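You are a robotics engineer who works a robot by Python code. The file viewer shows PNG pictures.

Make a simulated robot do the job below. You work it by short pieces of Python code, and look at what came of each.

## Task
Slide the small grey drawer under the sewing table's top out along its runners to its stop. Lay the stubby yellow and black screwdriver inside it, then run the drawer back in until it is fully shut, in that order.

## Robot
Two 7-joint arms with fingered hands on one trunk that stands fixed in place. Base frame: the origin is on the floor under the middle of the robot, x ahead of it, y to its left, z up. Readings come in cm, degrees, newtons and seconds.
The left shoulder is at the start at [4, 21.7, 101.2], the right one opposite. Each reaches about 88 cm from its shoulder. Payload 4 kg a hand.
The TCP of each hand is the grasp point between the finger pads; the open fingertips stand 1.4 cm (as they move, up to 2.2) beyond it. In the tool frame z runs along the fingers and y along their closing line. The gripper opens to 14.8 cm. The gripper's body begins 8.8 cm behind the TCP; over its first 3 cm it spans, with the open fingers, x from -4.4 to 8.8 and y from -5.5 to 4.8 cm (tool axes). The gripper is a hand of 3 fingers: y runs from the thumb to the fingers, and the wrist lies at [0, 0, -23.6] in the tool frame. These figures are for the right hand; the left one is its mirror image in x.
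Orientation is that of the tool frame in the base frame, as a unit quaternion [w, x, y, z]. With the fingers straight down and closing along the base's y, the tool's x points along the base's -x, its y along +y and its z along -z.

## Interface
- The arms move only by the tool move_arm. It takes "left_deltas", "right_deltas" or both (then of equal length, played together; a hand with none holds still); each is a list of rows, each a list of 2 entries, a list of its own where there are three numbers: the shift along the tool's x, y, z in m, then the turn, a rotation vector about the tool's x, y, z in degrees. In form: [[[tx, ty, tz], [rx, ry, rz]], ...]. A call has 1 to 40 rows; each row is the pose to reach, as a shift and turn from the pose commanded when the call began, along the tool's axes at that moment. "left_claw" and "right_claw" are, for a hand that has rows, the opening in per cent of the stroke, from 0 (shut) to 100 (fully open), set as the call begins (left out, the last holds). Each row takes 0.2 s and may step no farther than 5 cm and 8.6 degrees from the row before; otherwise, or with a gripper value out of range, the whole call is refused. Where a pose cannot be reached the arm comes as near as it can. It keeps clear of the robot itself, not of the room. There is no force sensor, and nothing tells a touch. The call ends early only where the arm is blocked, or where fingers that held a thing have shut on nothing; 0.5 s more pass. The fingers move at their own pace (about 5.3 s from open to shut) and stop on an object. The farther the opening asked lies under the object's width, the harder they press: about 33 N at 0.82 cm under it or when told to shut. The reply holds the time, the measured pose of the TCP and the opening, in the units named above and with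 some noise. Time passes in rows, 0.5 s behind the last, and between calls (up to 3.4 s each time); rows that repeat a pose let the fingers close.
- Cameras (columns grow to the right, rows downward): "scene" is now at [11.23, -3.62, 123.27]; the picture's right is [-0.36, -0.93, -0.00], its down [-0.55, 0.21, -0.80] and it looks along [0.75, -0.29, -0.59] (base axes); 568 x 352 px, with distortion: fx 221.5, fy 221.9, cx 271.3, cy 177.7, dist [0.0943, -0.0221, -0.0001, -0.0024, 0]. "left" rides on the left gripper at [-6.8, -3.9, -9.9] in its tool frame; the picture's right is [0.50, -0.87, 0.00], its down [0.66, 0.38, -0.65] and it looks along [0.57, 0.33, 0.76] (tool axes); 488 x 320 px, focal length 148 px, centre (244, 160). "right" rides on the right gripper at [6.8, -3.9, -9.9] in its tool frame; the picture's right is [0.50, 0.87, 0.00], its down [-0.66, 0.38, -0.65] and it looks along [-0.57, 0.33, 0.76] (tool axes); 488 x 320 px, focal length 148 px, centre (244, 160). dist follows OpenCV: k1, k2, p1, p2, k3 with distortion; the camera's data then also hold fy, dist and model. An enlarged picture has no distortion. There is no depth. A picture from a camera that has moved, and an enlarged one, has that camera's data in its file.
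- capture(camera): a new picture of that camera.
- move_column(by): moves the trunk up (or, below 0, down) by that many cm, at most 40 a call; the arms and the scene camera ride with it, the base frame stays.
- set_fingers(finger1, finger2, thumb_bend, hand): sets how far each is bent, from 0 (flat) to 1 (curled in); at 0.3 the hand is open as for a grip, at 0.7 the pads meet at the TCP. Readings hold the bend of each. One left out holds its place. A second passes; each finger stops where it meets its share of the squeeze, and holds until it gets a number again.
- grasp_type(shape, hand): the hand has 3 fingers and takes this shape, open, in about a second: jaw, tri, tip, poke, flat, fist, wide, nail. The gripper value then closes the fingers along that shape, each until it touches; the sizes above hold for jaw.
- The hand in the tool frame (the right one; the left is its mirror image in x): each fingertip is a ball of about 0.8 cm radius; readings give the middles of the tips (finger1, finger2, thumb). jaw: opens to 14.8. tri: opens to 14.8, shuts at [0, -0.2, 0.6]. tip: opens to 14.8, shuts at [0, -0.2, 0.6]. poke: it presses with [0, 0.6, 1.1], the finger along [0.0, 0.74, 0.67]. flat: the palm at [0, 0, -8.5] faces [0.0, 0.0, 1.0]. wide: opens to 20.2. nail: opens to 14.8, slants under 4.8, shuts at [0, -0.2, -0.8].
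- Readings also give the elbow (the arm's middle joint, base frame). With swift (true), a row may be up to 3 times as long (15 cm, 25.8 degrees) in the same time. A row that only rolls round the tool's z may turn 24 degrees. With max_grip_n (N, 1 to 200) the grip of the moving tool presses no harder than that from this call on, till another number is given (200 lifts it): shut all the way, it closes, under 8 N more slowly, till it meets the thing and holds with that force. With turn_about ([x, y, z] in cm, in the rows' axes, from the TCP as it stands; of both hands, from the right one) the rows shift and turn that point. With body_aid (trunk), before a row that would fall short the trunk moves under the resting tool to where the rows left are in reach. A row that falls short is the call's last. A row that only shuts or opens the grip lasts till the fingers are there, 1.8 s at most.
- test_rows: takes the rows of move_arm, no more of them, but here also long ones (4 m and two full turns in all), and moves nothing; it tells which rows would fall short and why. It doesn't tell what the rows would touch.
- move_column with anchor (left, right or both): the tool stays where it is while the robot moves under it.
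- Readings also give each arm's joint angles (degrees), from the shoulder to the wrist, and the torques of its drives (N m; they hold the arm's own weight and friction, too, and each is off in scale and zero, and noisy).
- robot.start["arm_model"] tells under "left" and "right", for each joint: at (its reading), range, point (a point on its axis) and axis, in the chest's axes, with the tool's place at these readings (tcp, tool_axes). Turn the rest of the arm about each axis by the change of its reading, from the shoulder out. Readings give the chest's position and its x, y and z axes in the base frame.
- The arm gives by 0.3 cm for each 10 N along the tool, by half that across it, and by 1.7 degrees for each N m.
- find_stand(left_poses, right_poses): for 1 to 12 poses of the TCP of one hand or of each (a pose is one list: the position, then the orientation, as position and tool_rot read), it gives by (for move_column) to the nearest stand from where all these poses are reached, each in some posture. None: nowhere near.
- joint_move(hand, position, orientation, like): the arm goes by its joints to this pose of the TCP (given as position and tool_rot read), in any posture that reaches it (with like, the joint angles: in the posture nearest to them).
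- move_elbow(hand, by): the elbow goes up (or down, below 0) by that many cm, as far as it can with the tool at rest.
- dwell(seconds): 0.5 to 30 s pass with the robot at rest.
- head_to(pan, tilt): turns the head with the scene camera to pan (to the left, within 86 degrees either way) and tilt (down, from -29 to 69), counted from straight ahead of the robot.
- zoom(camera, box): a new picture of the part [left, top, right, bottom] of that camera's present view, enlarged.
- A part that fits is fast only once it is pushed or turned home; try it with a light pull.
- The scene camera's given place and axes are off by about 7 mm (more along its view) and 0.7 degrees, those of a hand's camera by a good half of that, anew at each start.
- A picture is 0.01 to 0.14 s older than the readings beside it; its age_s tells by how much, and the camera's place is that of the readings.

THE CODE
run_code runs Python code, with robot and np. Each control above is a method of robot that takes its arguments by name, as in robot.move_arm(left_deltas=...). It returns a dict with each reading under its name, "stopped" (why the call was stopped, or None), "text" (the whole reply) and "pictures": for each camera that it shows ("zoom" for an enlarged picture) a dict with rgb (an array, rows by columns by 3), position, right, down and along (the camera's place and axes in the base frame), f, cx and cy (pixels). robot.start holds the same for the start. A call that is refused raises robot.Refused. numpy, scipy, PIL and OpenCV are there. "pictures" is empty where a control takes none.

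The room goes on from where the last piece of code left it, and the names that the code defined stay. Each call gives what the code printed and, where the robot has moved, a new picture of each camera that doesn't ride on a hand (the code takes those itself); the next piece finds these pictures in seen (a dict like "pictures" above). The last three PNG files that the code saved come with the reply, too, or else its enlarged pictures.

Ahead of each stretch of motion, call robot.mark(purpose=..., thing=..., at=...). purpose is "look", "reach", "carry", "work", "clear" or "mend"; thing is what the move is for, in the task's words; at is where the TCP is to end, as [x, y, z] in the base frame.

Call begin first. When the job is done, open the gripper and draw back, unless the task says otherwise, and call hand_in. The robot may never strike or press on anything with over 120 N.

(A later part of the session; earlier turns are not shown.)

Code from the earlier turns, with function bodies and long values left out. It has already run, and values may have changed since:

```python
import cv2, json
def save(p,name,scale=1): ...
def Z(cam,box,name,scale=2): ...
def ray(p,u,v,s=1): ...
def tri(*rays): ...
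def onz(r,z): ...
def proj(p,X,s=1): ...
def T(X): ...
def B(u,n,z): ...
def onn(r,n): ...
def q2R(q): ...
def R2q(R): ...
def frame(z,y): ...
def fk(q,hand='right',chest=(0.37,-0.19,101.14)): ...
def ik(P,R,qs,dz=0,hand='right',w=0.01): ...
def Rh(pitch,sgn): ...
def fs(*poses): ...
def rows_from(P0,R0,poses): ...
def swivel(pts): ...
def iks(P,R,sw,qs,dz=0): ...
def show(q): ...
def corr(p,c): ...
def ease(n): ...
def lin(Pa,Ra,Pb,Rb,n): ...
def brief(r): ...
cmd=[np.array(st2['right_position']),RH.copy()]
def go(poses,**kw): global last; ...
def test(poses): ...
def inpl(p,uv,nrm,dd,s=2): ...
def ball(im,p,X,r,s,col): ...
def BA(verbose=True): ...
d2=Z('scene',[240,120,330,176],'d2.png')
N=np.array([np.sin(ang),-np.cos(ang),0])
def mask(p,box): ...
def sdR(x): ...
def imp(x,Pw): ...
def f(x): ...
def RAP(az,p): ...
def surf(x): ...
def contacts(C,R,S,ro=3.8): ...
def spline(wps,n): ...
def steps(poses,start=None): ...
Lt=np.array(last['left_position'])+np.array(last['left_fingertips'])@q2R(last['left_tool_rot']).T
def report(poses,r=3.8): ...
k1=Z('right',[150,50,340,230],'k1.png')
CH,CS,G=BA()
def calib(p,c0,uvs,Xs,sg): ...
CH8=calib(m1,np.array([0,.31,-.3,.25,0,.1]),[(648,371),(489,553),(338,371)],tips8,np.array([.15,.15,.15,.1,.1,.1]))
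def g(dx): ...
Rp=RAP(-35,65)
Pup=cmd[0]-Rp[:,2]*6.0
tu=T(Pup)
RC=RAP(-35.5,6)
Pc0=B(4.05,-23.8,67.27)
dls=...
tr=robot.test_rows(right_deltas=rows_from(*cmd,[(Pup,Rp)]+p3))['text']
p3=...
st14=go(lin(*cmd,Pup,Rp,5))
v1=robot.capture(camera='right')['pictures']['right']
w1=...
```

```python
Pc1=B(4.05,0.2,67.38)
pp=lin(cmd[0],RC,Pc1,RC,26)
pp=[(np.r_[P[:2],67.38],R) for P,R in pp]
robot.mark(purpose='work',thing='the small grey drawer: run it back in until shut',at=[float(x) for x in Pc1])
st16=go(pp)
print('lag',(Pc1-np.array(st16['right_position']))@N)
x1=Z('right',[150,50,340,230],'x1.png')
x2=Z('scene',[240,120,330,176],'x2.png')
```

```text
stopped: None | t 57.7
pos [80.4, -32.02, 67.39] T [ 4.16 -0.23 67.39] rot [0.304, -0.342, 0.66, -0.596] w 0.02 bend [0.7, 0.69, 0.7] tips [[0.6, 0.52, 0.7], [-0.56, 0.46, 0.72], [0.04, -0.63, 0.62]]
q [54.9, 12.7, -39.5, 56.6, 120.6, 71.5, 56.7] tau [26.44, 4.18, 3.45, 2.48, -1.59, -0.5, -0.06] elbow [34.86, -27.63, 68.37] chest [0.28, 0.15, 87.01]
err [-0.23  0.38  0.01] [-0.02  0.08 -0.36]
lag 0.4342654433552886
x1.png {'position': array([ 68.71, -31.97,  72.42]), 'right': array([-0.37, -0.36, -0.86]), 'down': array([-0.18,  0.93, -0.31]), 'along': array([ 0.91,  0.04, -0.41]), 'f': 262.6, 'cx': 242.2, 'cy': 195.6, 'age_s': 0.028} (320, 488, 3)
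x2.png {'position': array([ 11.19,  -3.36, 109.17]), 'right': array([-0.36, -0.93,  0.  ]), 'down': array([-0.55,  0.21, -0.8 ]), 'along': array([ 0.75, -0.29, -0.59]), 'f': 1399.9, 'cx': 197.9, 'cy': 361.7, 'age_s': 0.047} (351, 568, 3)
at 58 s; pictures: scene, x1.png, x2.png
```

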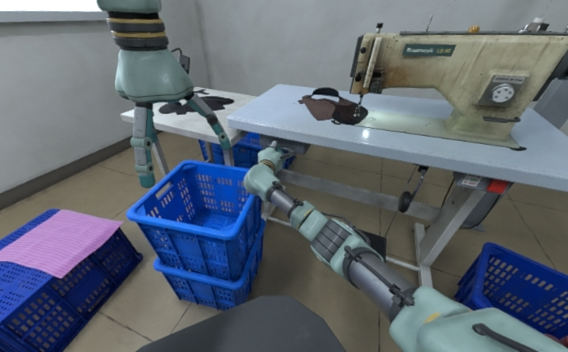

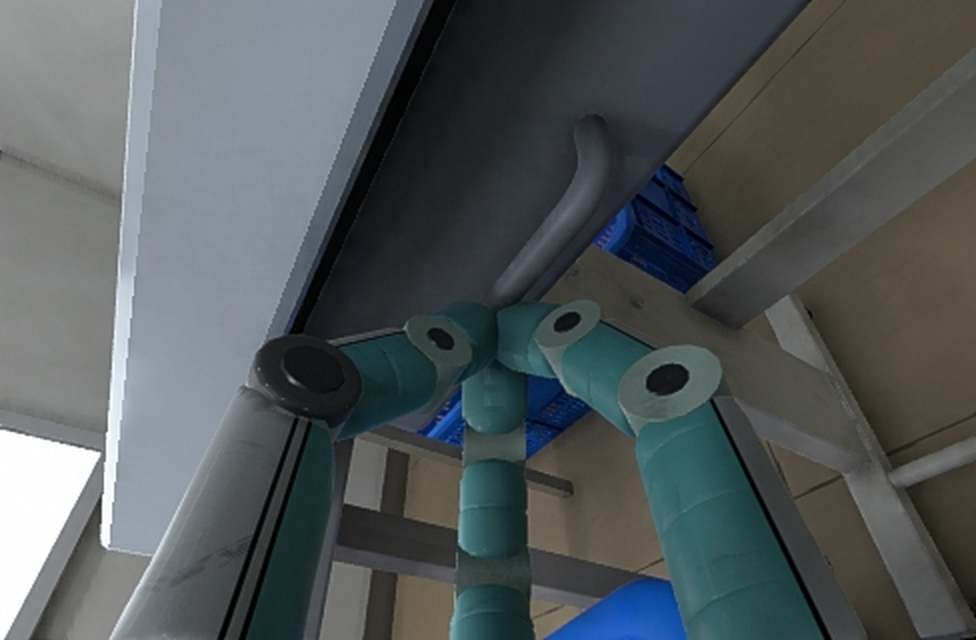

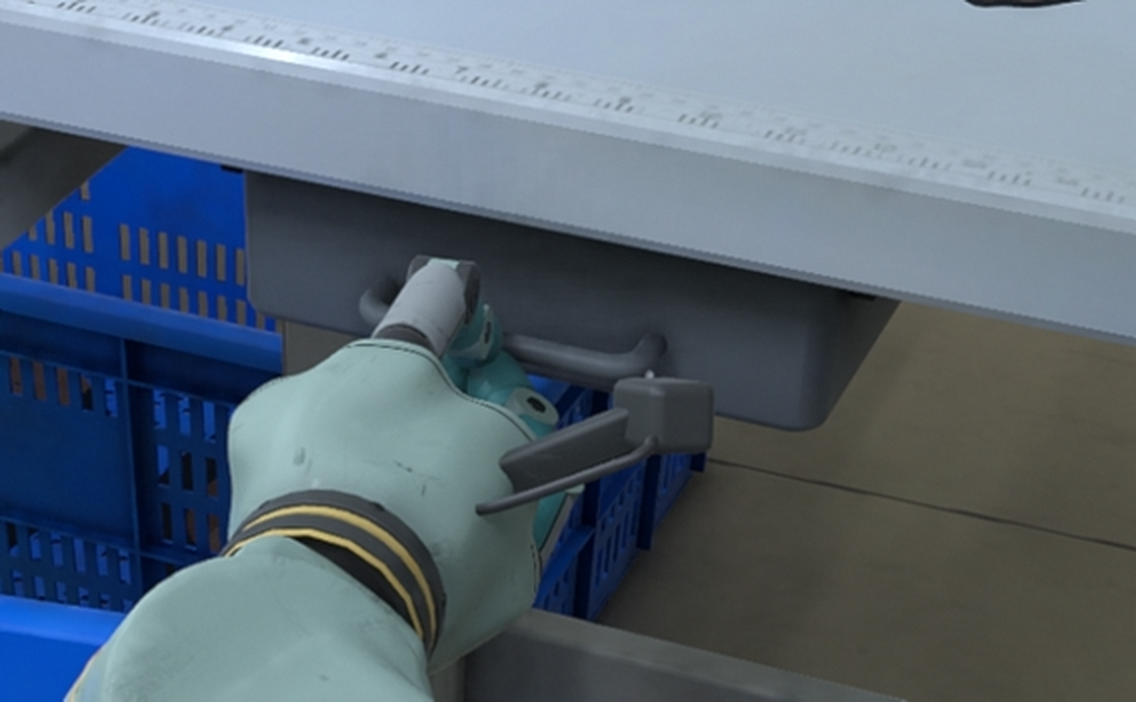

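```python
Pe=B(3.5,-13,69.5)
robot.mark(purpose='clear',thing='the small grey drawer',at=[float(x) for x in Pe])
st17=go(lin(cmd[0],RC,Pe,RC,12),right_claw=100)
y2=Z('scene',[240,120,330,176],'y2.png')
y0=robot.capture(camera='right')['pictures']['right']; save(y0,'y0.png',2)
def shift(a,b,box):
    l,t,r_,bt=[v//2 for v in box]; A_=cv2.resize(cv2.cvtColor(a['rgb'],cv2.COLOR_RGB2GRAY),None,fx=4,fy=4,interpolation=cv2.INTER_CUBIC); B_=cv2.resize(cv2.cvtColor(b['rgb'],cv2.COLOR_RGB2GRAY),None,fx=4,fy=4,interpolation=cv2.INTER_CUBIC)
    m=cv2.matchTemplate(B_[4*t-32:4*bt+32,4*l-32:4*r_+32],A_[4*t:4*bt,4*l:4*r_],cv2.TM_CCOEFF_NORMED); return (np.array(cv2.minMaxLoc(m)[3])-32)/4
print('drawer corner',shift(d2,y2,(750,370,860,450)),'table/runner',shift(d2,y2,(760,110,960,200)))
```

```text
stopped: None | t 60.4
pos [71.03, -23.27, 69.35] T [  3.61 -13.04  69.35] rot [0.306, -0.341, 0.661, -0.594] w 14.78 bend [0.3, 0.3, 0.27] tips [[7.13, 4.11, 0.59], [-7.05, 4.05, 0.63], [-0.02, -8.27, 0.58]]
q [44.9, 10.5, -40.5, 86.7, 107.3, 99.0, 34.1] tau [19.95, -0.56, 2.33, 3.82, -1.22, -0.57, -0.16] elbow [31.29, -26.53, 62.91] chest [0.28, -0.19, 87.02]
err [ 0.05  0.1  -0.15] [-0.13 -0.04 -0.04]
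y2.png {'position': array([ 11.28,  -3.43, 109.14]), 'right': array([-0.36, -0.93,  0.  ]), 'down': array([-0.55,  0.21, -0.8 ]), 'along': array([ 0.75, -0.29, -0.59]), 'f': 1399.9, 'cx': 197.9, 'cy': 361.7, 'age_s': 0.026} (351, 568, 3)
drawer corner [0.   0.25] table/runner [0. 0.]
at 60 s; pictures: scene, y2.png, y0.png
```

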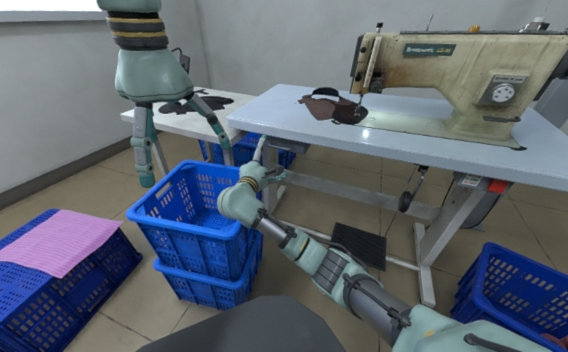

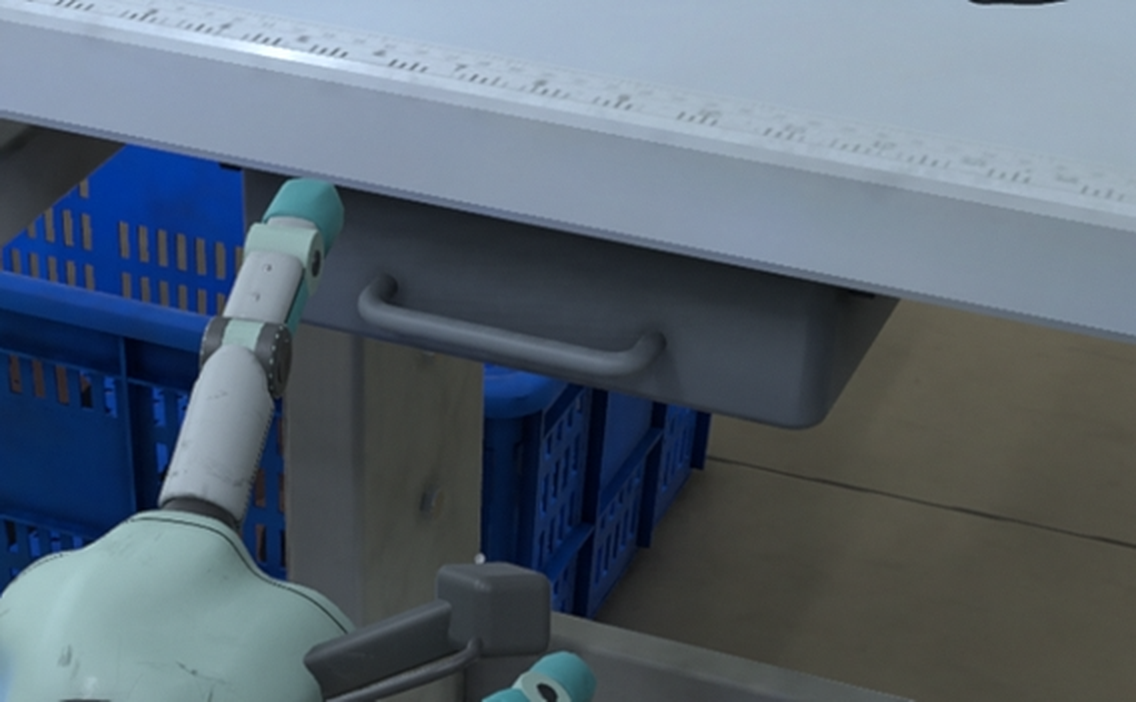

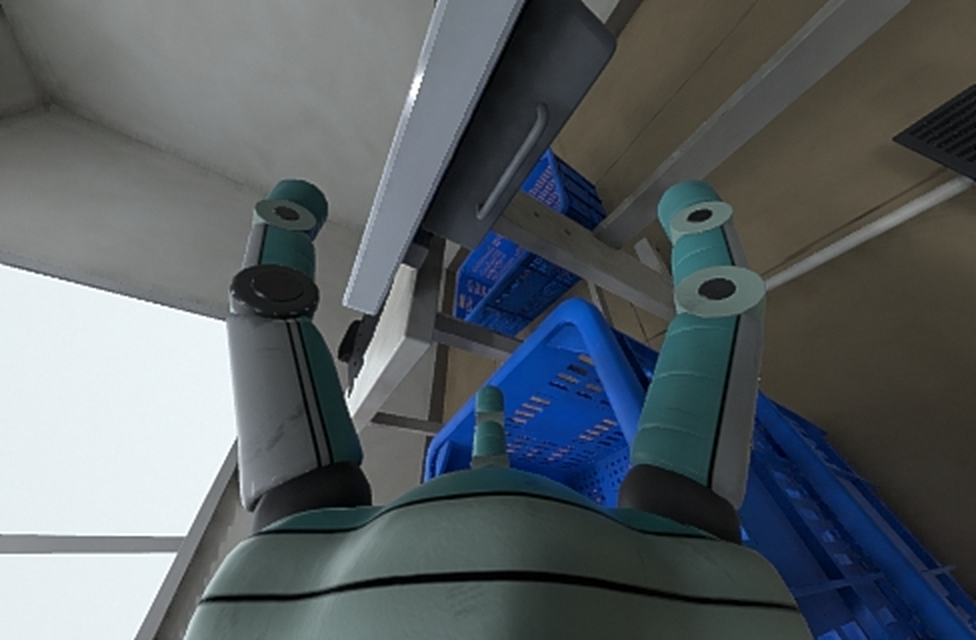

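Request:
hand_in()

```text
Handed in.
```

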